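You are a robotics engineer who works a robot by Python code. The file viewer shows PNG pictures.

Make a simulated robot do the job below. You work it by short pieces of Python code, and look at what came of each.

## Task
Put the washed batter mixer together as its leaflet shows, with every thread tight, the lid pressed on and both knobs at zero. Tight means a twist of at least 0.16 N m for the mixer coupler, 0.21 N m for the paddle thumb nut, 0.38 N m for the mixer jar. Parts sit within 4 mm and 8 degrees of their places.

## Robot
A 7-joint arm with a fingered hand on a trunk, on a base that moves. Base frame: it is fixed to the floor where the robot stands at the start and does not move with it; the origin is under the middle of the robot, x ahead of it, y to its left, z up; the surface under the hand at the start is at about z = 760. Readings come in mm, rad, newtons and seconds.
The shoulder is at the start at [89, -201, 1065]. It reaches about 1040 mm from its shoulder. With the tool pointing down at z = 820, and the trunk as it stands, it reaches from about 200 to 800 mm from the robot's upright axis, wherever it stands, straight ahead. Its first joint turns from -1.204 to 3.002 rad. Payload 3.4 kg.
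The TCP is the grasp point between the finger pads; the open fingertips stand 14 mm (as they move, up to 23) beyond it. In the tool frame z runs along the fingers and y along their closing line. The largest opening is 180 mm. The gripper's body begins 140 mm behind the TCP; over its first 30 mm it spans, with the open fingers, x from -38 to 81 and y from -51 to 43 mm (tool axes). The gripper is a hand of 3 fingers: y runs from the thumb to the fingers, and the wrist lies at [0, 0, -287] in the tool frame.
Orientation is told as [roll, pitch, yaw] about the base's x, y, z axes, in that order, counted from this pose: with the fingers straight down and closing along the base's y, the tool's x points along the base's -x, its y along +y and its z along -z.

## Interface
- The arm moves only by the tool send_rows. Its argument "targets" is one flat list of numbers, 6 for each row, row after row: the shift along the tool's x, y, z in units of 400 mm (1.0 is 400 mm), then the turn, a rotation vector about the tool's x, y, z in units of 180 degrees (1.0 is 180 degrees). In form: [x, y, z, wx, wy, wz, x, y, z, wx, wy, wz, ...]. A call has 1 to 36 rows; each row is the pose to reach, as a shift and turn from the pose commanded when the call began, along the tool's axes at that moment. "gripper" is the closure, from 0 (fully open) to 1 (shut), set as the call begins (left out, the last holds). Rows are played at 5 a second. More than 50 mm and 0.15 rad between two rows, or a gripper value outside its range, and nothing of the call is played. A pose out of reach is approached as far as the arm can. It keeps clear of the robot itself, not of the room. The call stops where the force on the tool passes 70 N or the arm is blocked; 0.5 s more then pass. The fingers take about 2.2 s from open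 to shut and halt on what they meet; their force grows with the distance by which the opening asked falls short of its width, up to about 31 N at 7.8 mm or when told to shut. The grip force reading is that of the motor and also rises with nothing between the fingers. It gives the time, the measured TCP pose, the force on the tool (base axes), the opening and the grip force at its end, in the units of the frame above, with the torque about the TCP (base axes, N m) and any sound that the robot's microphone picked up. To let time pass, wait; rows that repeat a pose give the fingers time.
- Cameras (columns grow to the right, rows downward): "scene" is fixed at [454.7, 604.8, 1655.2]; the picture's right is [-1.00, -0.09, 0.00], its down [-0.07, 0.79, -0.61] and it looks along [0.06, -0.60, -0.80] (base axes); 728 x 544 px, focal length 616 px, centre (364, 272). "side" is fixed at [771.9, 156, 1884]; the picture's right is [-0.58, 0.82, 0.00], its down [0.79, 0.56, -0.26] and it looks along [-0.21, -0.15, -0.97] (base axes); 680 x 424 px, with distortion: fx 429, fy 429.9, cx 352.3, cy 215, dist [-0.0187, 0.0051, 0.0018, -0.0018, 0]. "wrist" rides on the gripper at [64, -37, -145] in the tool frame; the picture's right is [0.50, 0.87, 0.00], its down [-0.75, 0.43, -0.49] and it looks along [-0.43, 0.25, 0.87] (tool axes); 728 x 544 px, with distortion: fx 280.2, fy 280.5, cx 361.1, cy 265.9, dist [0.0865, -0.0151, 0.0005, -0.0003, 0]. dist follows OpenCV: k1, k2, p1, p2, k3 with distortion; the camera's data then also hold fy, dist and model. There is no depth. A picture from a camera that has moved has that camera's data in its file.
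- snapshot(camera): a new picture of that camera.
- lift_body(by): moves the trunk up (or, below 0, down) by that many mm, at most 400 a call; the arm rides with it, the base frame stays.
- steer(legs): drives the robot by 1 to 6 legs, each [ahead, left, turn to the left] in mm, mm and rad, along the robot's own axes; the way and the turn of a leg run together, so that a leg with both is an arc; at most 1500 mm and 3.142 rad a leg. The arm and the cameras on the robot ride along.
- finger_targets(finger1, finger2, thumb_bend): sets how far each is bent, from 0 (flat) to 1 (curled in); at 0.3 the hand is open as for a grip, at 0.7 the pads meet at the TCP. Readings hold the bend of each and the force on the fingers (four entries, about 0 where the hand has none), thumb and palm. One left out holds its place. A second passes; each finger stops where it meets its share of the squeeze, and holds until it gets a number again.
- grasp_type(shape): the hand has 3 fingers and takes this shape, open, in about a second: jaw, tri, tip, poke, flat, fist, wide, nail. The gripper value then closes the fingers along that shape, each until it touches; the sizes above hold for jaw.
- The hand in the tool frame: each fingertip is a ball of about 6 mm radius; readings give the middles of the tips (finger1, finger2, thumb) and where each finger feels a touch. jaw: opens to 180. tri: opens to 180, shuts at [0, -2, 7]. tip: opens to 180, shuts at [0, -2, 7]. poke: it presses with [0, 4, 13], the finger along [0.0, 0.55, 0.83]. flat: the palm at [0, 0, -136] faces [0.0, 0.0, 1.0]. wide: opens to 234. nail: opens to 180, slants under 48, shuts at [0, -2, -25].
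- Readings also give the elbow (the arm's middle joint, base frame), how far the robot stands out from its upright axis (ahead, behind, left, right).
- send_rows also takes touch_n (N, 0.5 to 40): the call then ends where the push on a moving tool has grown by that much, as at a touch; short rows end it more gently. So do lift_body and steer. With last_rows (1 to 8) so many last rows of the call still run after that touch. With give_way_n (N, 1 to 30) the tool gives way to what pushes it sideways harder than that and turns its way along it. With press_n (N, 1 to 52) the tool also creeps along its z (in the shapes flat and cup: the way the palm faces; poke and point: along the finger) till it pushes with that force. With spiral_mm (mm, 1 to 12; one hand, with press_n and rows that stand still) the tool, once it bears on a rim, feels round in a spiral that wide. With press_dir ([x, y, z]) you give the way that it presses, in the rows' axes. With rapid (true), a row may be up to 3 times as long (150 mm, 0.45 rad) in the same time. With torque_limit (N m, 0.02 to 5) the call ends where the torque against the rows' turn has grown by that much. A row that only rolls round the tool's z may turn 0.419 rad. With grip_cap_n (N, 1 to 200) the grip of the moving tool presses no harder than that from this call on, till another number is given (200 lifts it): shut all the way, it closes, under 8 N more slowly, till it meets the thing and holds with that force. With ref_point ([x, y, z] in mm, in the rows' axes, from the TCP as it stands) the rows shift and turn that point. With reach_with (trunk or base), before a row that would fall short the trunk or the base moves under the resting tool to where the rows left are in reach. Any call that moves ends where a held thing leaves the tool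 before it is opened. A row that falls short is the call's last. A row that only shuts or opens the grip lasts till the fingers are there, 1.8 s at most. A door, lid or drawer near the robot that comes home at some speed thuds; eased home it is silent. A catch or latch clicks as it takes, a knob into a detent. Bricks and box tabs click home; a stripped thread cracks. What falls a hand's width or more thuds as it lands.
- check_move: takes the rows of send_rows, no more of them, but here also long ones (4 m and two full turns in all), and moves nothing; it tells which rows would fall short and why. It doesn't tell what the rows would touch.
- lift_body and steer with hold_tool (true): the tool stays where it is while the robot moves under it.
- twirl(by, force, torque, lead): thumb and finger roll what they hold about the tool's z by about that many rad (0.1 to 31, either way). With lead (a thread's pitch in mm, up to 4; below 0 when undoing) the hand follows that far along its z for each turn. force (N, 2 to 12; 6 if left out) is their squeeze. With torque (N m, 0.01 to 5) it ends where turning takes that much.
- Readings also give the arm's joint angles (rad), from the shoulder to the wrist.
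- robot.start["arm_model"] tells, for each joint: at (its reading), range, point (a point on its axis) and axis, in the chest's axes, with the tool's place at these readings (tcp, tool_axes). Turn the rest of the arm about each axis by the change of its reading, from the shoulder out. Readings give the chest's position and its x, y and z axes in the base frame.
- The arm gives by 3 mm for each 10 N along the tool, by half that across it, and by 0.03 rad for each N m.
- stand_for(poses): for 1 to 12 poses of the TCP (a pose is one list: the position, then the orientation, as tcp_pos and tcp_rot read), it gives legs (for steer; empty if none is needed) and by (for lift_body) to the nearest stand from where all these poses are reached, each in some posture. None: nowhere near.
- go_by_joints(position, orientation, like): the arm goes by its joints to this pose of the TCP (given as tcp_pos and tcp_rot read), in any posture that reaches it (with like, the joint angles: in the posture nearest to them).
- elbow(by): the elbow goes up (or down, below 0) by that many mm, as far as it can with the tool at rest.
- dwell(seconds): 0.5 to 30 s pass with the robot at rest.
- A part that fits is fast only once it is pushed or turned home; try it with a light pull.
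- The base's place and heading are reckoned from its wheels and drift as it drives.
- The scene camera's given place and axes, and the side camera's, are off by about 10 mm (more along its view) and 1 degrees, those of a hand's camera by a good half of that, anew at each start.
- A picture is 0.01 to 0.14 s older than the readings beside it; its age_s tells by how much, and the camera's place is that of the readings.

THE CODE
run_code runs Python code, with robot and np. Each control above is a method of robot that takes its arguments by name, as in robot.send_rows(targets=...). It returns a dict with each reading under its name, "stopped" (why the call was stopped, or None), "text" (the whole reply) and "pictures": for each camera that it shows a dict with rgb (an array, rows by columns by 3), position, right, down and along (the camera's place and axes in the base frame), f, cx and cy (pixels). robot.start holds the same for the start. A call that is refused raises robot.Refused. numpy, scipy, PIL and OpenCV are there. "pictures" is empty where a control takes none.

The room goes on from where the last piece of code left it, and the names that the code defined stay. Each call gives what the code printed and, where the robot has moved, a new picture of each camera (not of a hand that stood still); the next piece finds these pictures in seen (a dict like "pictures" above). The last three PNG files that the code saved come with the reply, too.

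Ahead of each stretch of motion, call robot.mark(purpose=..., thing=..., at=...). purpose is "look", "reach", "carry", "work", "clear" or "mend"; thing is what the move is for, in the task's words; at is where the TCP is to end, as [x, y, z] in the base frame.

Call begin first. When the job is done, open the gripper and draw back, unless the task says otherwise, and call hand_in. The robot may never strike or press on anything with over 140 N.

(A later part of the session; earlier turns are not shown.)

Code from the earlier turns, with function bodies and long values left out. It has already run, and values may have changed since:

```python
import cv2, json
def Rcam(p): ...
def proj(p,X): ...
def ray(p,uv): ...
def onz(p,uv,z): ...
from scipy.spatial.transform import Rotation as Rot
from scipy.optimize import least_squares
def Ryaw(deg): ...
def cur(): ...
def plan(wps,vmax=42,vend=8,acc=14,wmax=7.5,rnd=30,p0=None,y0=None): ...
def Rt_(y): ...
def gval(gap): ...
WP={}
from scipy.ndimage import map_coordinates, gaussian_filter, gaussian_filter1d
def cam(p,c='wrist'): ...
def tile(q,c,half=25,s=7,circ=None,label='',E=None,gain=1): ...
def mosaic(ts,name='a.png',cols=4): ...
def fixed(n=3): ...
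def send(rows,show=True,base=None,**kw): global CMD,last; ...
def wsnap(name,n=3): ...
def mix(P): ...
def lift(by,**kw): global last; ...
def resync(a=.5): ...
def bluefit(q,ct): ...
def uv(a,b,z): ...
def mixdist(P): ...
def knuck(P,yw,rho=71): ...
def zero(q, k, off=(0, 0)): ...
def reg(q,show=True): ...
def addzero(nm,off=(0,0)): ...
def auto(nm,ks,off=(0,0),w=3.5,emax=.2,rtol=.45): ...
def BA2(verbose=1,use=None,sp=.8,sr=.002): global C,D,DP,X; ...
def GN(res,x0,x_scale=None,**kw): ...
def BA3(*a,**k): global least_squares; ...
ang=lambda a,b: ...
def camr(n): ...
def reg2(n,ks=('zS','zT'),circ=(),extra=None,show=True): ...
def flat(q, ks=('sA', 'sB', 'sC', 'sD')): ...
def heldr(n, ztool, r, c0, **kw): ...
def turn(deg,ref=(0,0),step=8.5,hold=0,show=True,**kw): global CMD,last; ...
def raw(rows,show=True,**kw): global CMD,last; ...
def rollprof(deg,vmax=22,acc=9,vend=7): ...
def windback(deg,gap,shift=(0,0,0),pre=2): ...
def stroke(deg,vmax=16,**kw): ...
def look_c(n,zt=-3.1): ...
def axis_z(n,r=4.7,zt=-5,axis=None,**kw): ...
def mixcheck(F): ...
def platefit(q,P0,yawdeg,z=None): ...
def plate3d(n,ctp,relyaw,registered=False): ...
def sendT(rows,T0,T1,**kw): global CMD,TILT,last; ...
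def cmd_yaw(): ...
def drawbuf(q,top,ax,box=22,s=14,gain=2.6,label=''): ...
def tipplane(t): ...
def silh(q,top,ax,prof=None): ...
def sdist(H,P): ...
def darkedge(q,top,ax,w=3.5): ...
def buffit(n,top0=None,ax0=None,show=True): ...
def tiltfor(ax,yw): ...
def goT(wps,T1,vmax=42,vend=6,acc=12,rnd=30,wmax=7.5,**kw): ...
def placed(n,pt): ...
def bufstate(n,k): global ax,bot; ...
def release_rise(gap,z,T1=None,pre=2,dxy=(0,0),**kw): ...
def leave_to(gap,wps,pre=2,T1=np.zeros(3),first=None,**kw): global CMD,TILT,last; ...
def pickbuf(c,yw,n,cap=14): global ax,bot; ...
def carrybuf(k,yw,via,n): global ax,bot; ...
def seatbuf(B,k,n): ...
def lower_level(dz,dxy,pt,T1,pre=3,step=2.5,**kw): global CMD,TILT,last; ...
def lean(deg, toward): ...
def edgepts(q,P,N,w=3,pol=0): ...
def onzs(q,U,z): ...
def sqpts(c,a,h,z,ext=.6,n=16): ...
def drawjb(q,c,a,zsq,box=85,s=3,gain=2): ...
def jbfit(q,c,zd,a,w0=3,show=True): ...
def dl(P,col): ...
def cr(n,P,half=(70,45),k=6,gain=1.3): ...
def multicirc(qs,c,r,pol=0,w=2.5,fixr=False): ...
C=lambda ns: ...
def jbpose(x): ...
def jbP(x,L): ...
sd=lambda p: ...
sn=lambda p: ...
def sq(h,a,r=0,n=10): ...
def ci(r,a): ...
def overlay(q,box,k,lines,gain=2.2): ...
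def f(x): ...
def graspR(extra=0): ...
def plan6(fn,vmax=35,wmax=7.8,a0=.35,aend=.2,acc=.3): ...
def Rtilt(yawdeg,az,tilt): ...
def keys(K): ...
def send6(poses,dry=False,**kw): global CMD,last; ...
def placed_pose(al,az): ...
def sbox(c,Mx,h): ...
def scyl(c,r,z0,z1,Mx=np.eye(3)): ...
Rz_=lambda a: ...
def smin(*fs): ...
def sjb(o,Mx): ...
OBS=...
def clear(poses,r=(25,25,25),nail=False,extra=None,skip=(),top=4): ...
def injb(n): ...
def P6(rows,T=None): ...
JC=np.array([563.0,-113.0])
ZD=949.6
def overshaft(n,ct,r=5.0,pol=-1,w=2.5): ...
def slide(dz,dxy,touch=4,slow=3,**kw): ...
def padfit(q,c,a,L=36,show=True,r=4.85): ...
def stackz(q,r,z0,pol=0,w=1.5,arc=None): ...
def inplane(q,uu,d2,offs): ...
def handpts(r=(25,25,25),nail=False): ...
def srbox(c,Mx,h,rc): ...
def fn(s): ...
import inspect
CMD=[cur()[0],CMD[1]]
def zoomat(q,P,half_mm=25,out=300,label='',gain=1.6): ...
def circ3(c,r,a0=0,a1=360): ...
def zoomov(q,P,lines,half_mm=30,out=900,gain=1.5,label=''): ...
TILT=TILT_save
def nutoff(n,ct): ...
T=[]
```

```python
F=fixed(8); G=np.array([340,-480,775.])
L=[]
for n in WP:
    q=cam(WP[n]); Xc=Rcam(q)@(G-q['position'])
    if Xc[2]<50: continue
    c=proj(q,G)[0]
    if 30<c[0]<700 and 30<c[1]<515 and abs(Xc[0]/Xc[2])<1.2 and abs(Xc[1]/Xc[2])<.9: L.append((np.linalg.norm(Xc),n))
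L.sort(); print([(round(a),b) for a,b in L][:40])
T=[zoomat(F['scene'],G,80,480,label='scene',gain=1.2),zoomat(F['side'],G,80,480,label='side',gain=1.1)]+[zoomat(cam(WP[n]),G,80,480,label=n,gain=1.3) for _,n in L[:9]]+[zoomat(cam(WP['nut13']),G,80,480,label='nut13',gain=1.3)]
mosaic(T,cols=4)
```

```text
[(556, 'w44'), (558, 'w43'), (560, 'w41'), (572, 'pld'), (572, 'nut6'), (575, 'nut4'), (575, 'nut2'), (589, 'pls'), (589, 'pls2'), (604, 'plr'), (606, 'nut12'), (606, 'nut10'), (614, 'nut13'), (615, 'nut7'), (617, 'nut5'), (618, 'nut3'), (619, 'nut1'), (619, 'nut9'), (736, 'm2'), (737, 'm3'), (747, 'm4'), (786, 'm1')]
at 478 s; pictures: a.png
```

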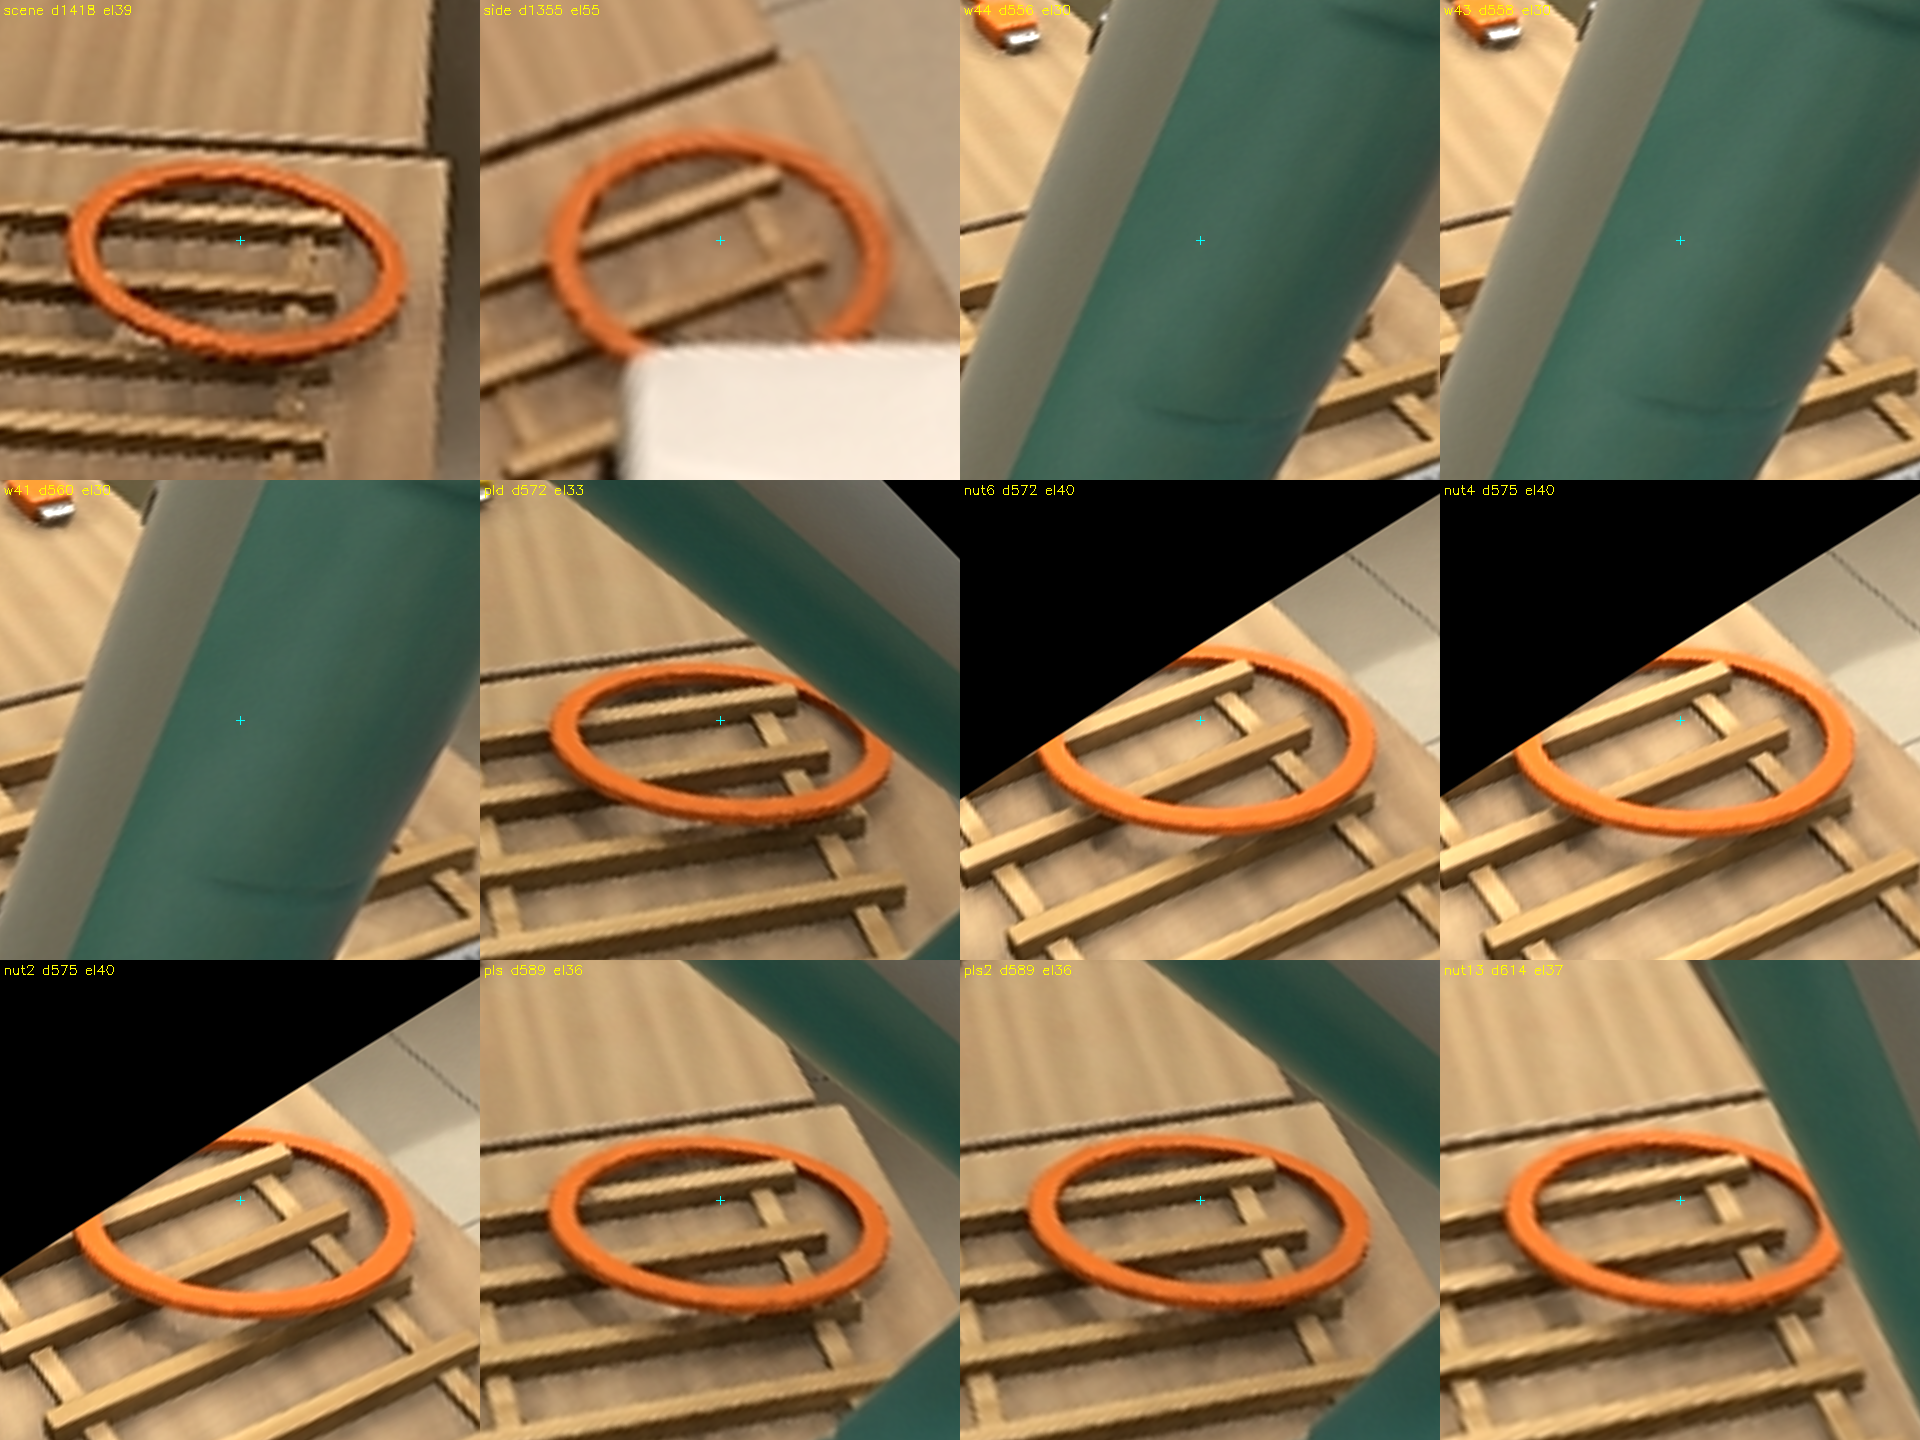

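```python
def orange(q):
    im=q['rgb'].astype(np.float32); return (im[...,0]-im[...,1]*1.35)/(im[...,0]+15)
def ringframe(x):
    n=np.array([x[3],x[4],1.]); n/=np.linalg.norm(n); e1=np.array([1.,0,0])-n*n[0]; e1/=np.linalg.norm(e1); return np.array(x[:3]),e1,np.cross(n,e1),n
def ringpts(x,r,h=0,a=None):
    c,e1,e2,n=ringframe(x); a=np.radians(np.arange(0,361,5) if a is None else np.array(a,float))
    return c+n*h+r*(np.outer(np.cos(a),e1)+np.outer(np.sin(a),e2))
views={'scene':F['scene'],'side':F['side']}; views.update({n:cam(WP[n]) for n in ('pls','nut1','nut9','nut13','nut6','nut3')})
PTS={}
for n,q in views.items():
    o=orange(q); c=proj(q,G)[0]; R_=proj(q,G+[0,0,0])[0]; rad=np.abs(proj(q,ringpts([*G,0,0],80))-c).max()
    yy,xx=np.nonzero(o>0.16); k=np.hypot(xx-c[0],yy-c[1])<rad
    P=np.c_[xx[k],yy[k]].astype(float); W=onz(q,P,772); k=np.linalg.norm(W[:,:2]-G[:2],axis=1)<80; PTS[n]=P[k]; print(n,len(P[k]),end='; ')
from scipy.spatial import cKDTree
def res(x,names):
    out=[]
    for i,n in enumerate(names):
        q=views[n]; U=proj(q,ringpts(x,x[5],0,np.arange(0,360,.5)))
        d,_=cKDTree(U).query(PTS[n]); sc=np.linalg.norm(G-q['position'])/q['f']; out.append(d*sc/np.sqrt(len(d))*10)
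    return np.concatenate(out)
for names in (list(views),['scene','side'],['pls','nut1','nut9','nut13','nut6','nut3']):
    s=least_squares(res,[*G,.1,.1,52],args=(names,),x_scale=[1,1,1,.02,.02,1]); x=s.x; print('\n',np.round(x,3),'tilt',np.degrees(np.arctan(np.hypot(x[3],x[4]))).round(1),'low side az',np.degrees(np.arctan2(x[4],x[3])).round(1))
    if len(names)==8: xg=x.copy()
T=[zoomov(views[n],G,[(ringpts(xg,56,1.5),(0,255,0)),(ringpts(xg,47.5,1.5),(0,255,0))],75,480,1.2,n) for n in views]; mosaic(T,cols=4)
```

```text
scene 746; side 345; pls 1291; nut1 709; nut9 695; nut13 833; nut6 1784; nut3 572; 
 [ 341.89  -475.617  772.151   -0.141   -0.109   52.695] tilt 10.1 low side az -142.2

 [ 341.753 -482.211  766.801   -0.113   -0.172   53.881] tilt 11.6 low side az -123.2

 [ 343.734 -471.642  775.383   -0.138   -0.102   51.776] tilt 9.8 low side az -143.5
at 478 s; pictures: a.png
```

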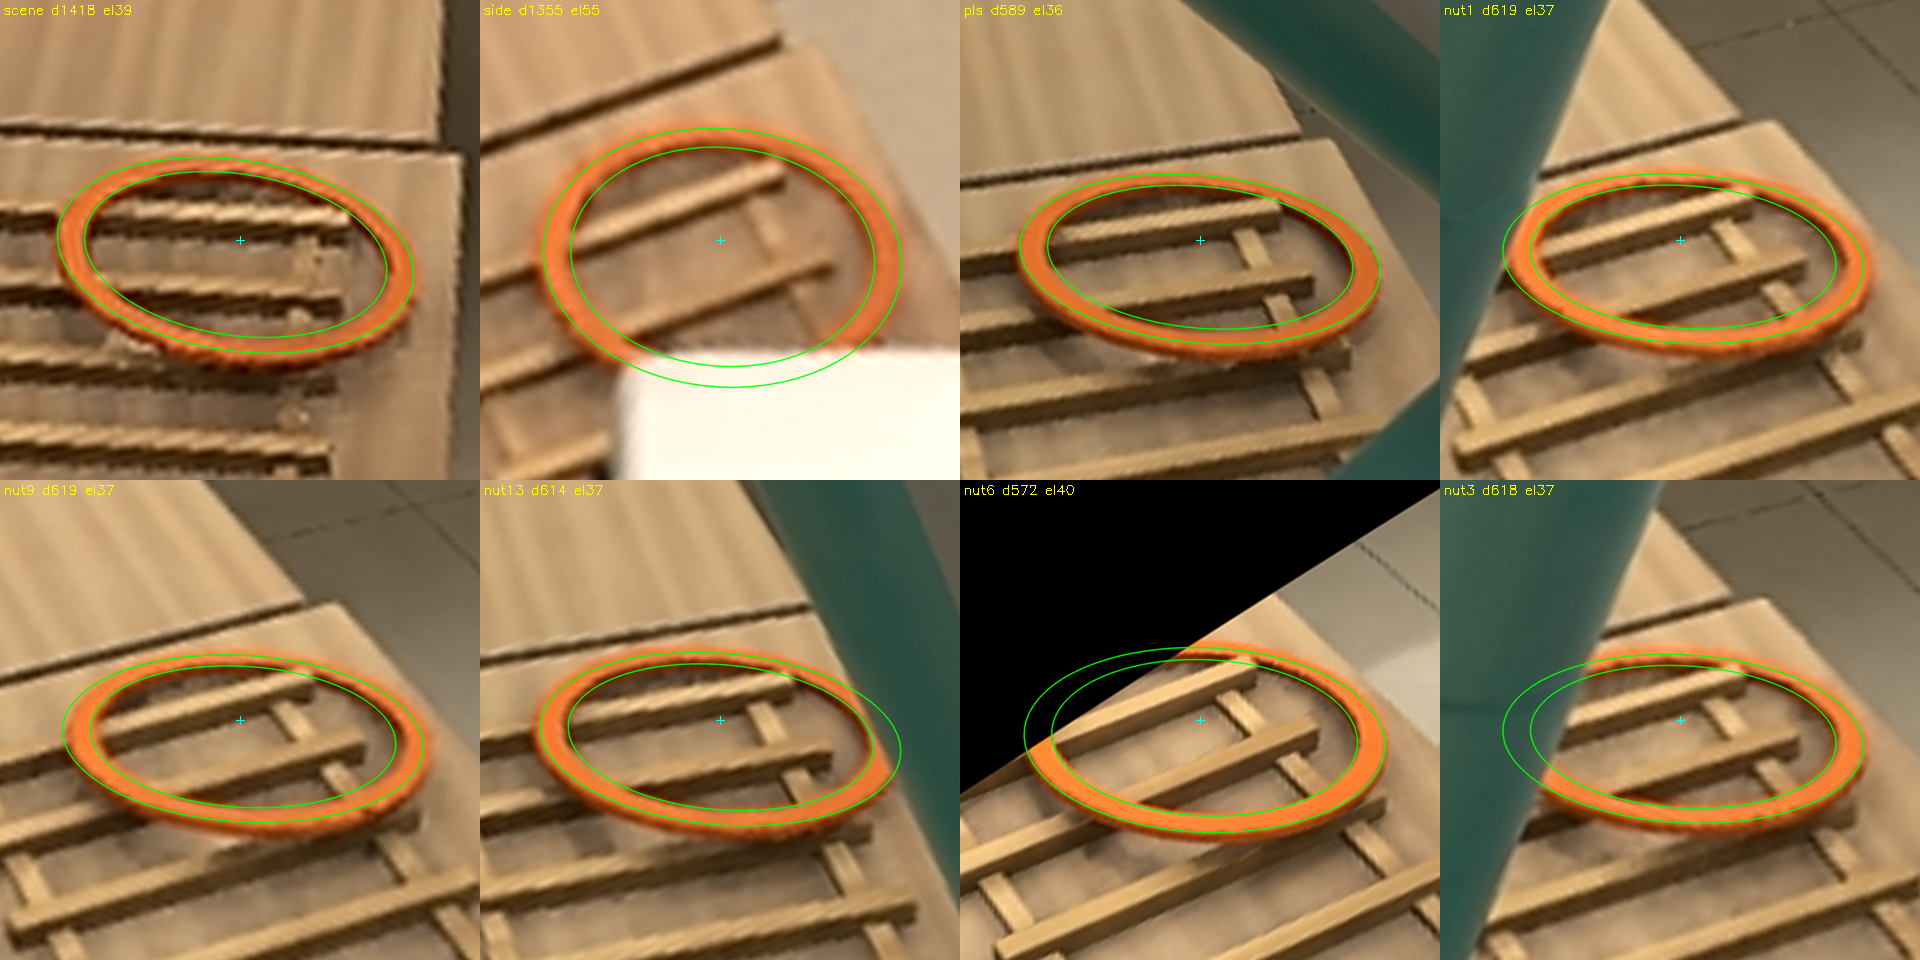

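```python
OBS.pop('wash',None); OBS.pop('nut',None)
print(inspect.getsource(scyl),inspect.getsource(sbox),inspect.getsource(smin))
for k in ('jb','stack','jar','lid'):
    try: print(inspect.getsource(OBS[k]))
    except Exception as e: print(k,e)
cg,e1,e2,ng=ringframe(xg)
Tg=lean(10.1,-142.2); yg=-112.2
Rg=Rot.from_rotvec(Tg).as_matrix()@Ryaw(yg); print(Rg[:,2],ng)
hovg=cg+ng*(7+32)
im=tile(F['scene'],np.r_[cg[:2],771],110,4,[(cg,56)],gain=1.2); im2=tile(cam(WP['nut13']),np.r_[cg[:2],771],110,4,[(cg,56)],gain=1.3)
for d in [(.866,.5),(-.866,.5),(0,-1)]:
    for rr in (62,72):
        P=cg+Rg@np.array([d[0]*rr,d[1]*rr,0]); print(np.round(P,1))
        for i_ in (im,im2): cv2.circle(i_,(int((P[0]-cg[0]+110)*4),int((110-P[1]+cg[1])*4)),28,(0,0,255),1)
mosaic([im,im2])
```

```text
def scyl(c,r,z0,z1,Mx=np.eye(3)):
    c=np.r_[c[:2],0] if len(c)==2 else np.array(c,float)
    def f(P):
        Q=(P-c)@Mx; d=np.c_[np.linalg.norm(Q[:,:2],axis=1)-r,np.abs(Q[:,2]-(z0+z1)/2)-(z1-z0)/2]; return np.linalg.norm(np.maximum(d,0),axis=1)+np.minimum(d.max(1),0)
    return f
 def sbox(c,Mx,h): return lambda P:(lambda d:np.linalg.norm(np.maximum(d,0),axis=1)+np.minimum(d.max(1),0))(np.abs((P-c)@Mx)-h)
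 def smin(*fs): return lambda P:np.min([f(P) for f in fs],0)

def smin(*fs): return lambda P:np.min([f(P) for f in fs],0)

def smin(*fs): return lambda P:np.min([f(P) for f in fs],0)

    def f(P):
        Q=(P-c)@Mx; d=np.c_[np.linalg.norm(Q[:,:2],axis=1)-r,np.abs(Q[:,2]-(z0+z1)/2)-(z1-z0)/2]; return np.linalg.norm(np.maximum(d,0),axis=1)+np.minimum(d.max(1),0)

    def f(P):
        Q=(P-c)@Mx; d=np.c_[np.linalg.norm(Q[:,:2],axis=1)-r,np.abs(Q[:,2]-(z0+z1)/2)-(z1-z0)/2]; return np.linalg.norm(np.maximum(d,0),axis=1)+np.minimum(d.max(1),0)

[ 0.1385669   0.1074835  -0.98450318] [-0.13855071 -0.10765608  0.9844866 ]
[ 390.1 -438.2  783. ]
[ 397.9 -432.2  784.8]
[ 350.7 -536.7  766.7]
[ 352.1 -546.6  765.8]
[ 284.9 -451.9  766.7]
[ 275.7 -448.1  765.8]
at 478 s; pictures: a.png
```

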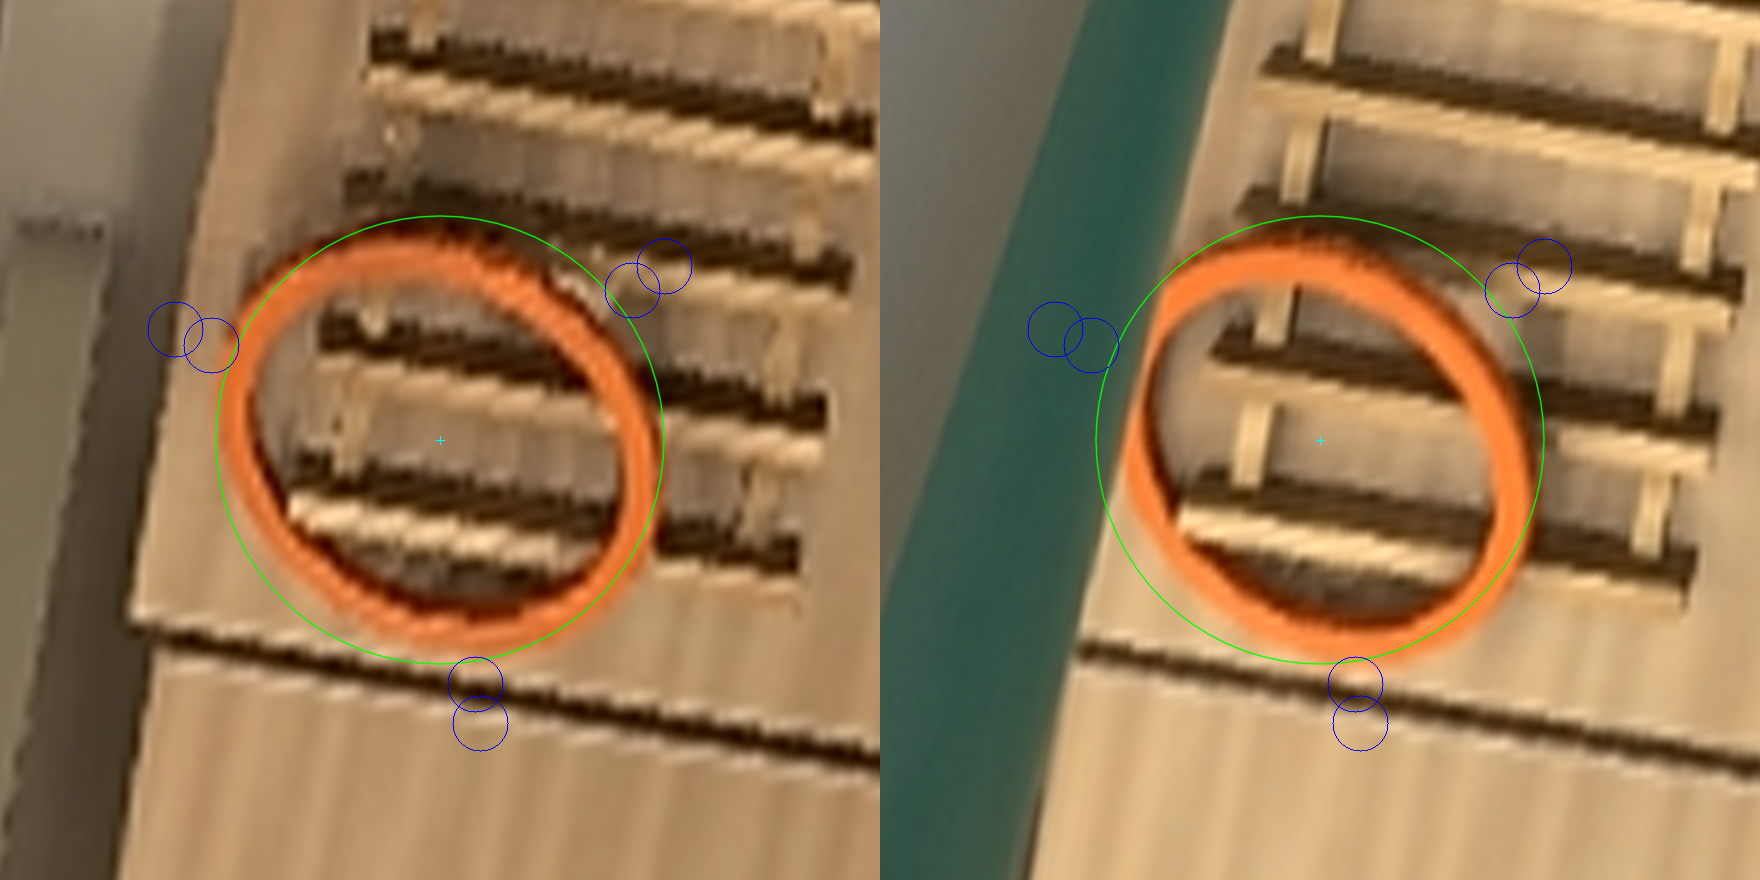

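```python
JC=np.array([563.8,-115.0])
OBS['stack']=smin(scyl(JC,42,945,987),scyl(JC,15,945,1008))
p=CMD[0].copy(); y=cmd_yaw(); print(p,y,TILT)
wps=[(np.r_[p[:2],1040],y),((490,-235,1040),yg),(hovg+ng*90,yg),(hovg,yg)]
rows=[(p+[0,0,.8],y),(p+[0,0,1.8],y)]+plan(wps,vmax=42,vend=6,acc=12,rnd=40,p0=p+[0,0,1.8],y0=y); n=len(rows)
poses=[(a_,Rot.from_rotvec(Tg*np.clip((i-6)/(n-10),0,1)).as_matrix()@Ryaw(y_)) for i,(a_,y_) in enumerate(rows)]
for i,ps_ in enumerate(poses):
    rr=min(72,18+max(0,i-.5)*0.2/2.2*90); print(np.round(ps_[0]),round(rr),end=' '); clear([ps_],r=(rr,)*3,top=2)
send6(poses,dry=True)
```

```text
[ 562.1 -114.4 1000.7] -114.70615058519074 [0. 0. 0.]
[ 562. -114. 1002.] 18 clearance [('stack', (-6.0, 0, 4)), ('jb', (4.8, 0, 1))]
[ 562. -114. 1002.] 22 clearance [('stack', (-1.9, 0, 4)), ('jb', (8.9, 0, 1))]
[ 562. -114. 1014.] 30 clearance [('stack', (6.7, 0, 1)), ('jb', (19.3, 0, 0))]
[ 558. -122. 1035.] 38 clearance [('stack', (16.9, 0, 0)), ('jb', (32.2, 0, 0))]
[ 540. -152. 1040.] 47 clearance [('stack', (17.5, 0, 0)), ('jb', (31.3, 0, 0))]
[ 518. -187. 1040.] 55 clearance [('stack', (27.5, 0, 0)), ('jb', (44.6, 0, 0))]
[ 497. -223. 1038.] 63 clearance [('stack', (45.6, 0, 0)), ('jb', (68.8, 0, 4))]
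[ 476. -257. 1028.] 71 clearance [('stack', (62.4, 0, 4)), ('jb', (86.1, 0, 0))]
[ 455. -288. 1010.] 72 clearance [('stack', (87.9, 0, 4)), ('jb', (96.7, 0, 0))]
[ 435. -320.  993.] 72 clearance [('jb', (116.1, 0, 4)), ('stack', (121.5, 0, 4))]
[ 414. -351.  976.] 72 clearance [('jb', (141.7, 0, 4)), ('mixer', (142.0, 0, 0))]
[ 393. -383.  958.] 72 clearance [('mixer', (162.7, 0, 4)), ('lid', (164.4, 0, 20))]
[ 373. -415.  941.] 72 clearance [('lid', (159.2, 0, 20)), ('table', (162.1, 0, 40))]
[ 352. -446.  923.] 72 clearance [('table', (144.0, 0, 40)), ('lid', (147.7, 0, 0))]
[ 333. -476.  902.] 72 clearance [('table', (122.0, 0, 20)), ('lid', (136.1, 0, 0))]
[ 329. -485.  863.] 72 clearance [('table', (82.6, 0, 20)), ('lid', (110.0, 0, 0))]
[ 333. -482.  834.] 72 clearance [('table', (53.4, 0, 20)), ('lid', (89.7, 0, 0))]
[ 336. -480.  816.] 72 clearance [('table', (35.9, 0, 20)), ('lid', (79.5, 0, 4))]
[ 336. -480.  811.] 72 clearance [('table', (30.0, 0, 20)), ('lid', (76.3, 0, 4))]
19 every row is in reach
fingertips at the last pose, as now bent (base frame): [[348.0, -468.0, 808.0], [337.0, -495.0, 804.0], [320.0, -472.0, 804.0]]
at 478 s; pictures: scene, wrist, side
```

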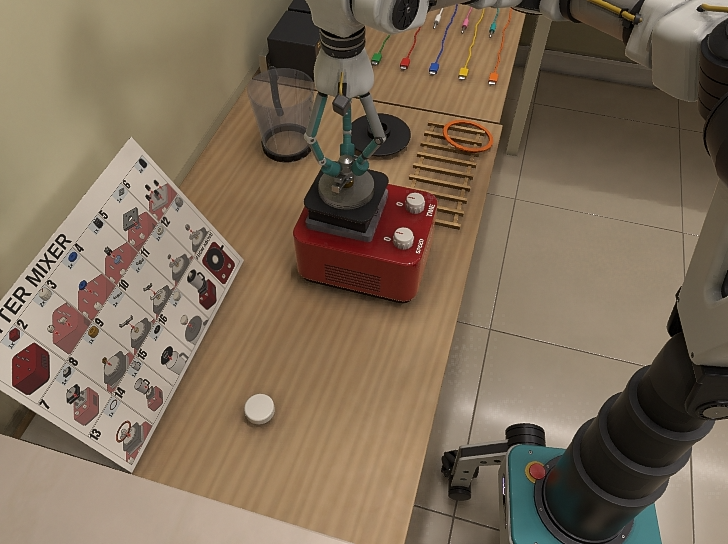

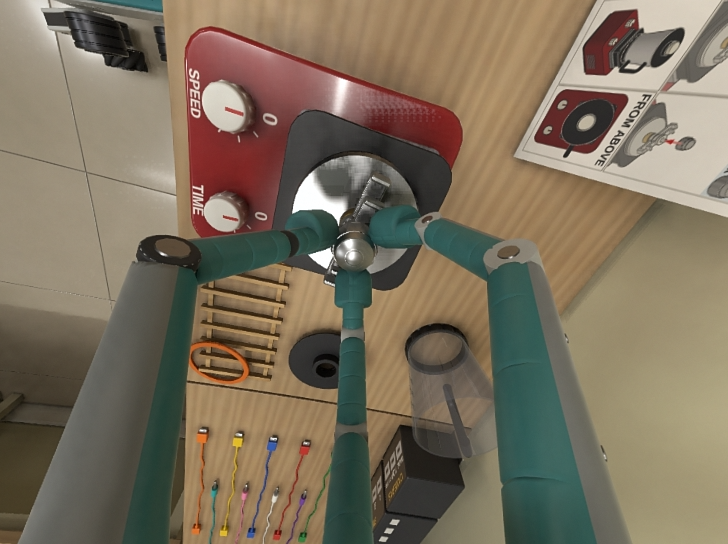

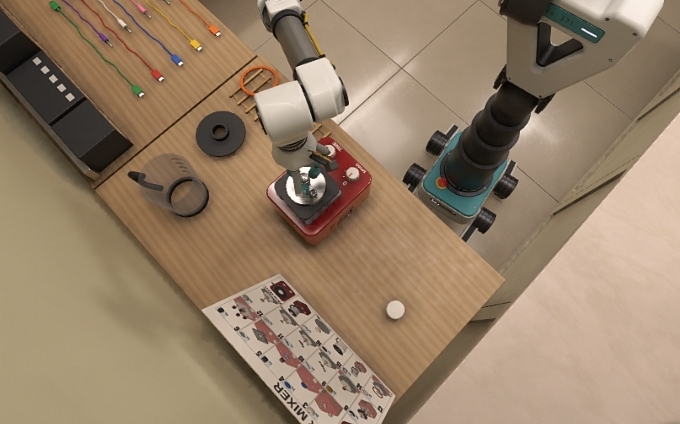

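```python
robot.mark(purpose="clear",thing="paddle thumb nut",at=[562,-114.4,1038])
r=send([(p+[0,0,z],y) for z in (.6,1.4,3,12,26,37)],gripper=float(gval(132)))
wsnap('nutr'); x,im=jbfit(cam(WP['nutr']),JC,ZD,-12.5)
if cur()[0][2]>1033 and not r['stopped']:
    robot.mark(purpose="reach",thing="gasket",at=hovg.tolist())
    wps=[((490,-235,1042),yg),(hovg+ng*90,yg),(hovg,yg)]
    rows=plan(wps,vmax=42,vend=6,acc=12,rnd=40,p0=CMD[0],y0=cmd_yaw()); n=len(rows)
    poses=[(a_,Rot.from_rotvec(Tg*np.clip((i-3)/(n-7),0,1)).as_matrix()@Ryaw(y_)) for i,(a_,y_) in enumerate(rows)]
    r=send6(poses); TILT=Tg.copy()
    wsnap('gh'); q=cam(WP['gh'])
    mosaic([im,zoomov(q,cg,[(ringpts(xg,56,2),(0,255,0)),(ringpts(xg,47.5,2),(0,255,0))],85,1000,1.3)])
```

```text
t 479.3 stop: None | p [560.0, -115.2, 1039.0] rot [   0.     0.  -115.2] F [-0.2, -0.2, -0.4] T [-0.02, -0.04, -0.01] gap 130.6 ff 0.1
   tips [[61.1, 35.4, 8.3], [-62.3, 35.0, 8.1], [0.7, -71.6, 6.9]] fF [0.0, 0.0, 0.0, 0.0, 0.0, 0.0] q [1.342, 1.056, -1.073, 2.094, 1.595, -1.874, 1.452]
   > joints allow a turn about the tool's z of: [1.571, -4.363]
   err [-2.1 -0.8  1.3]
jar base [ 563.32 -116.53  949.34  -12.58] res 0.1 67 95
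t 483.9 stop: None | p [336.3, -479.2, 811.3] rot [   5.1    8.5 -112.1] F [-0.1, -0.3, 0.2] T [-0.01, 0.01, -0.03] gap 132.9 ff 0.1
   tips [[61.6, 36.4, 8.4], [-63.2, 36.6, 8.4], [0.2, -71.8, 6.8]] fF [0.0, 0.0, 0.1, 0.0, 0.0, 0.1] q [1.075, 1.888, -1.632, 1.873, 1.691, -0.855, 0.298]
   > joints allow a turn about the tool's z of: [2.618, -3.142]
   err [-0.2  0.6  0.8]
at 484 s; pictures: scene, wrist, side, a.png
```

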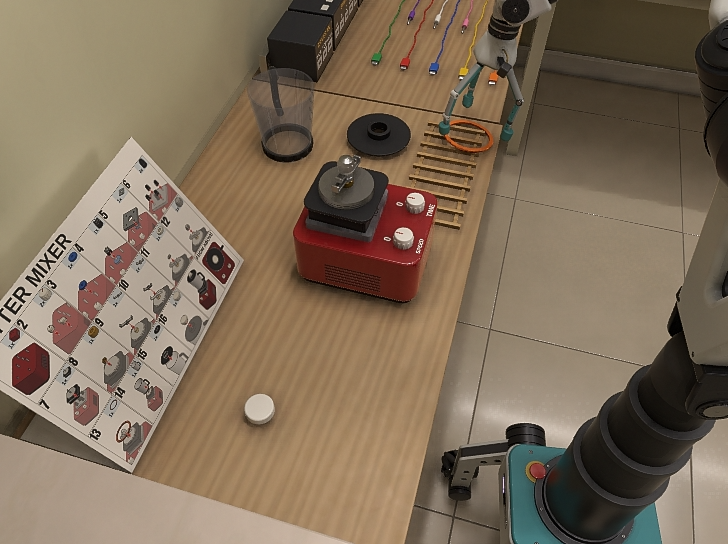

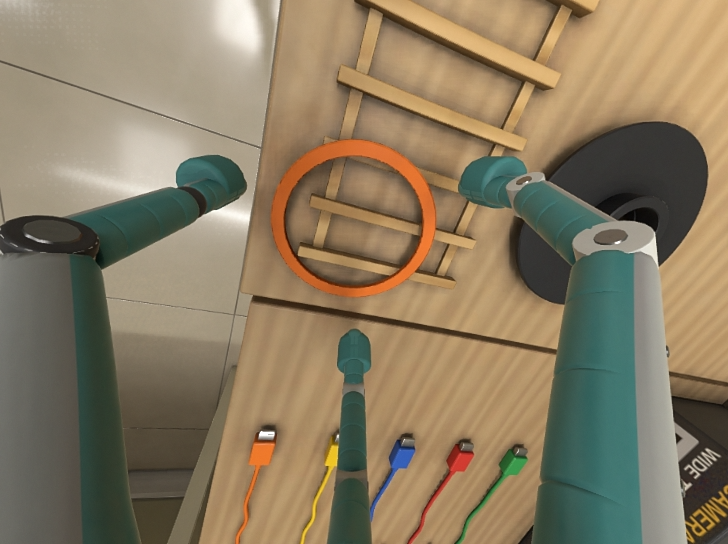

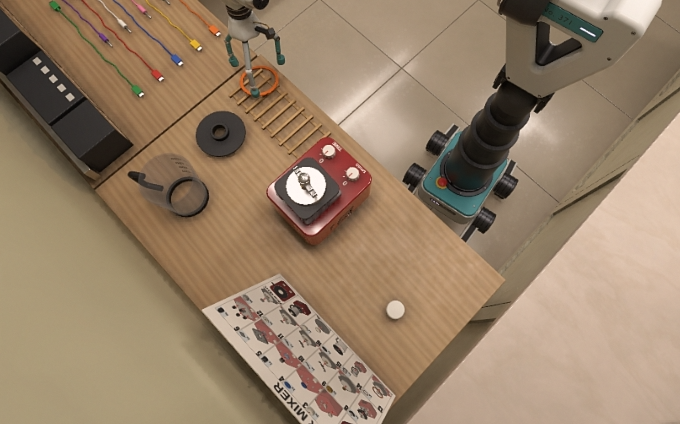

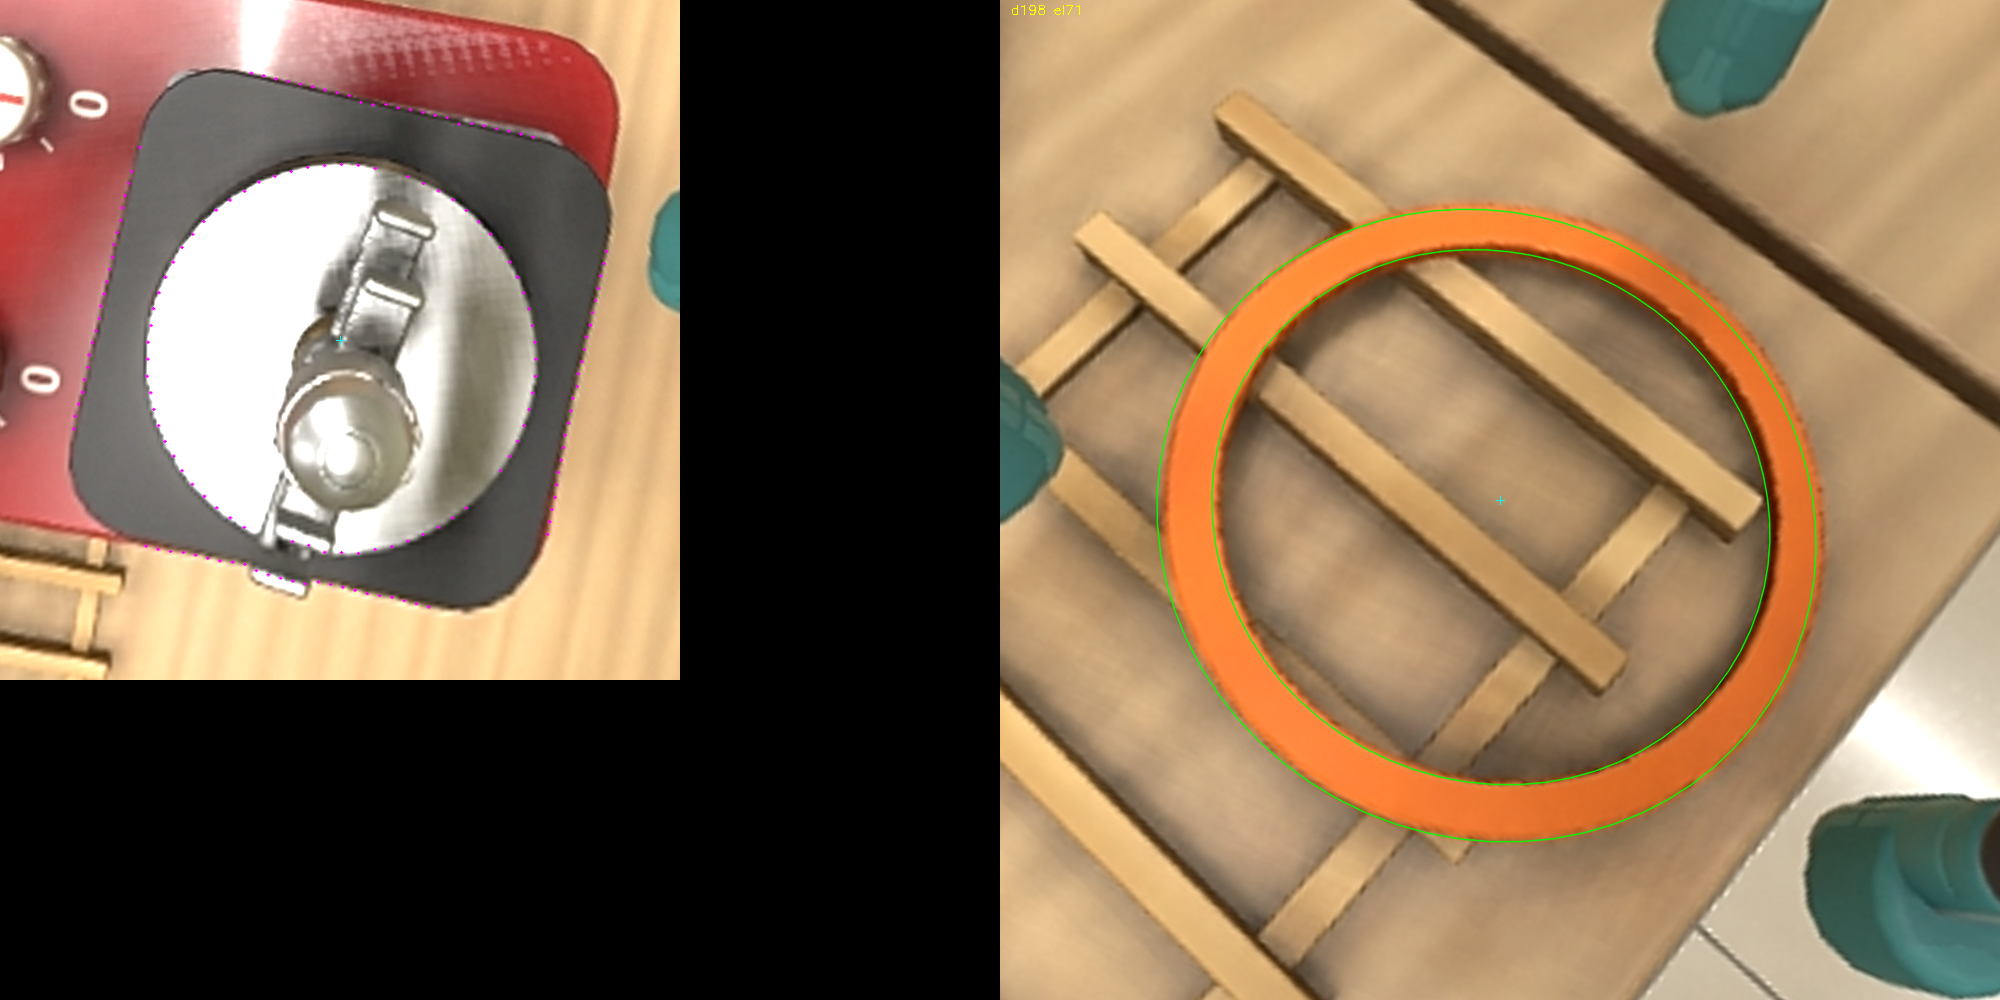

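```python
def ringedges(q,x,r,h,sgn,ch=(1,-.3,-.7),w=2.5,arc=None):
    a=np.arange(0,360,4.) if arc is None else arc; t=np.arange(-w,w+.01,.1); im=q['rgb'].astype(np.float32)@np.array(ch,np.float32)
    P=np.stack([ringpts(x,r+tt,h,a) for tt in t],1); uv_=proj(q,P.reshape(-1,3)); v=map_coordinates(im,[uv_[:,1],uv_[:,0]],order=3,mode='nearest').reshape(len(a),len(t))
    g=gaussian_filter1d(v,2,axis=1,order=1)*sgn; i=g.argmax(1); st=g.max(1); ok=(i>0)&(i<len(t)-1)&(st>.4*np.percentile(st,75))
    return uv_.reshape(len(a),len(t),2)[np.arange(len(a)),i][ok]
def ringfit(q,x0,ro=56,fix='ro',th=3.5,show=True):
    x=np.r_[x0[:5],ro,ro-8.2]
    for w in (3,1.5):
        Uo=ringedges(q,x,x[5],th/2,-1,w=w); Ui=ringedges(q,x,x[6],th/2,1,w=w); do=ray(q,Uo); di=ray(q,Ui); o=q['position']
        def f(y):
            c,e1,e2,n=ringframe(y); out=[]
            for d,r_ in ((do,y[5]),(di,y[6])):
                P=o+d*(((c+n*th/2-o)@n)/(d@n))[:,None]; out.append(np.linalg.norm(P-c-n*th/2,axis=1)-r_)
            low=ringpts(y,y[5],-th/2)[:,2].min()
            out.append([20*(y[5]-ro)] if fix=='ro' else [5*(low-759.8)])
            return np.concatenate(out)
        s=least_squares(f,x,loss='cauchy',f_scale=.3,x_scale=[1,1,1,.02,.02,1,1]); x=s.x
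    if show: print(np.round(x,3),'tilt',np.degrees(np.arctan(np.hypot(x[3],x[4]))).round(1),'az',np.degrees(np.arctan2(x[4],x[3])).round(1),'res',np.median(np.abs(s.fun)).round(2),'low',ringpts(x,x[5],-th/2)[:,2].min().round(1),len(Uo),len(Ui))
    return x
q=cam(WP['gh']); x1=ringfit(q,xg,56); x2=ringfit(q,x1,56,fix='low')
mosaic([zoomov(q,cg,[(ringpts(x2,x2[5],1.75),(0,255,0)),(ringpts(x2,x2[6],1.75),(0,255,0)),(ringpts(x2,x2[6],-1.75),(0,160,255))],62,1240,1.3)])
p_,R_=q['tcp']; print(R_.T@(x2[:3]-p_),R_.T@ringframe(x2)[3])
```

```text
[ 341.13  -476.383  772.677   -0.135   -0.087   56.      47.41 ] tilt 9.1 az -147.2 res 0.1 low 762.1 90 85
[ 341.511 -477.038  770.473   -0.134   -0.087   56.667   47.973] tilt 9.1 az -147.1 res 0.1 low 759.8 90 85
[-1.66004016  0.93118336 41.1943464 ] [ 0.01840397 -0.00186536 -0.99982889]
at 484 s; pictures: a.png
```

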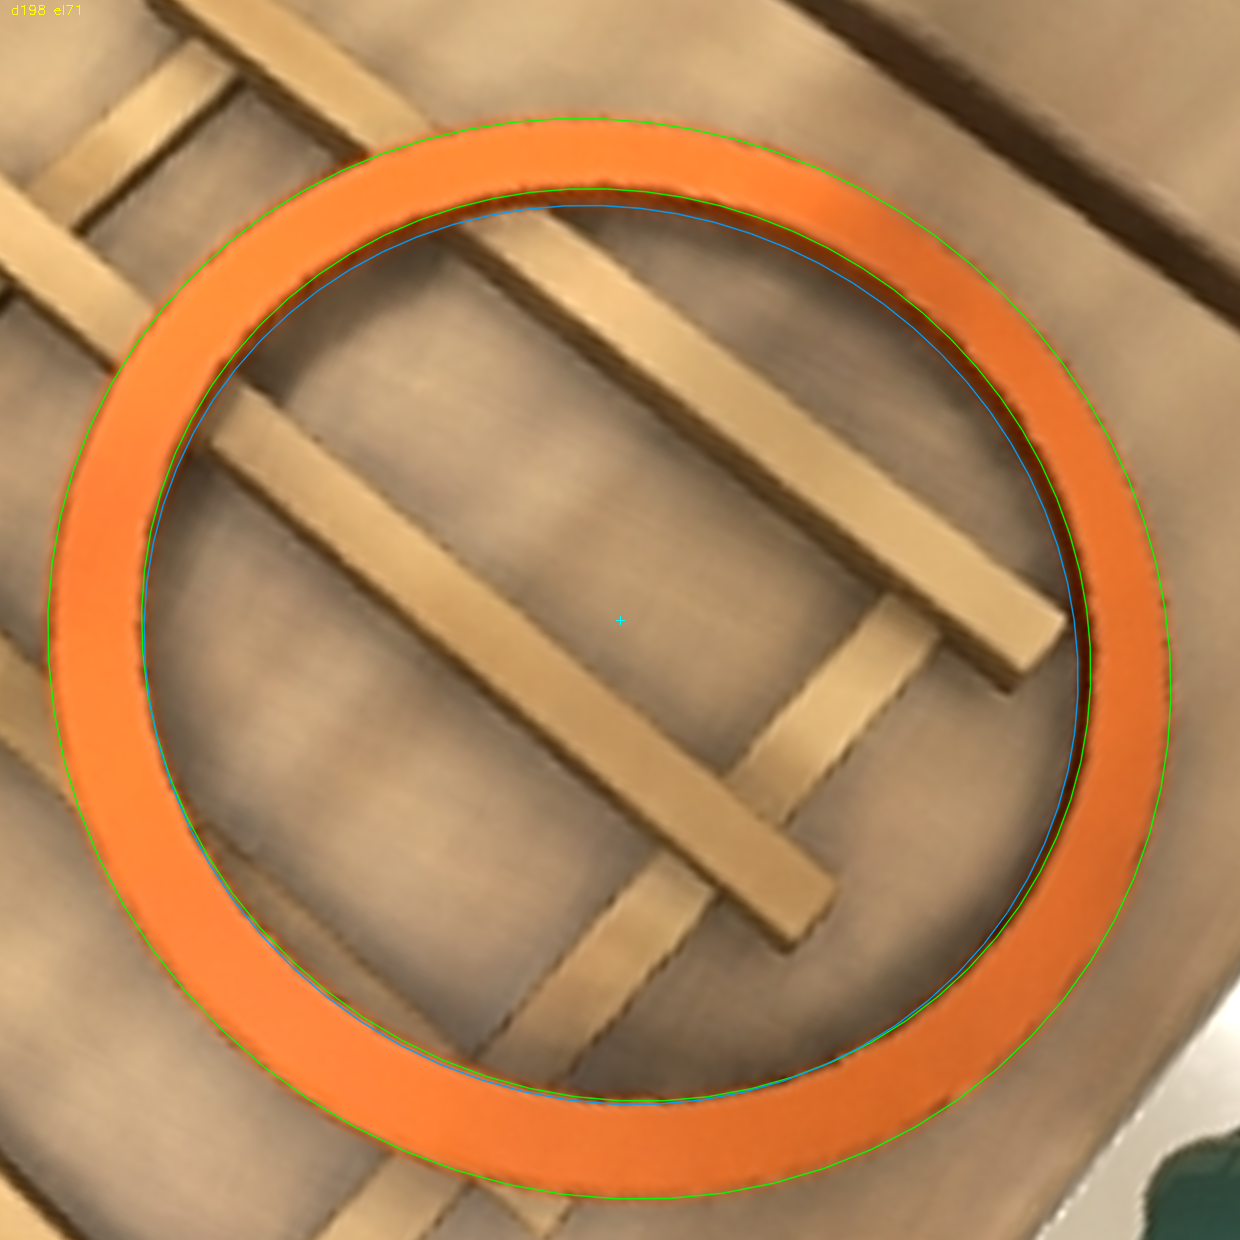

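```python
xg=x2.copy(); Tg=lean(8.2,-147.1); yg=-117.1
Rg=Rot.from_rotvec(Tg).as_matrix()@Ryaw(yg); ng=-Rg[:,2]
err=q['tcp'][0]-CMD[0]; print(err)
tg=np.array([341.4,-476.9,771.8])+7.5*ng-err*.7
robot.mark(purpose="reach",thing="gasket",at=tg.tolist())
p0=CMD[0].copy(); R0=CMD[1].copy(); H=(p0-tg)@ng; print(H)
dr=Rot.from_matrix(Rg@R0.T).as_rotvec(); lat=p0-(tg+H*ng)
poses=[(tg+ng*h+lat*(1-f),Rot.from_rotvec(dr*f).as_matrix()@R0) for h,f in ((H-5,.3),(H-13,.7),(11,1),(5,1))]
r=send6(poses,gripper=float(gval(123))); TILT=Tg.copy()
wsnap('gh2'); q=cam(WP['gh2']); x3=ringfit(q,xg,56.6); p_,R_=q['tcp']; print('ring in tool',R_.T@(x3[:3]-p_),R_.T@ringframe(x3)[3])
```

```text
[-0.88509105  0.39897255  0.66983319]
32.18096405968724
t 485.1 stop: None | p [340.4, -477.2, 784.2] rot [   4.     7.  -117.4] F [0.2, -0.9, 0.6] T [0.0, -0.01, 0.03] gap 123.8 ff 0.0
   tips [[59.0, 34.6, 8.3], [-58.4, 34.2, 8.8], [0.7, -67.6, 6.3]] fF [0.0, 0.0, 0.1, 0.1, 0.0, 0.0] q [1.037, 1.84, -1.658, 1.864, 1.62, -0.806, 0.456]
   > joints allow a turn about the tool's z of: [2.443, -3.316]
   err [-0.1  0.9  0.5]
[ 341.481 -476.332  769.853   -0.135   -0.089   56.6     47.951] tilt 9.2 az -146.6 res 0.1 low 759.1 90 80
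ring in tool [-1.38337309  0.99742883 14.1401867 ] [-0.01518974 -0.01045725 -0.99982994]
at 485 s; pictures: scene, wrist, side
```

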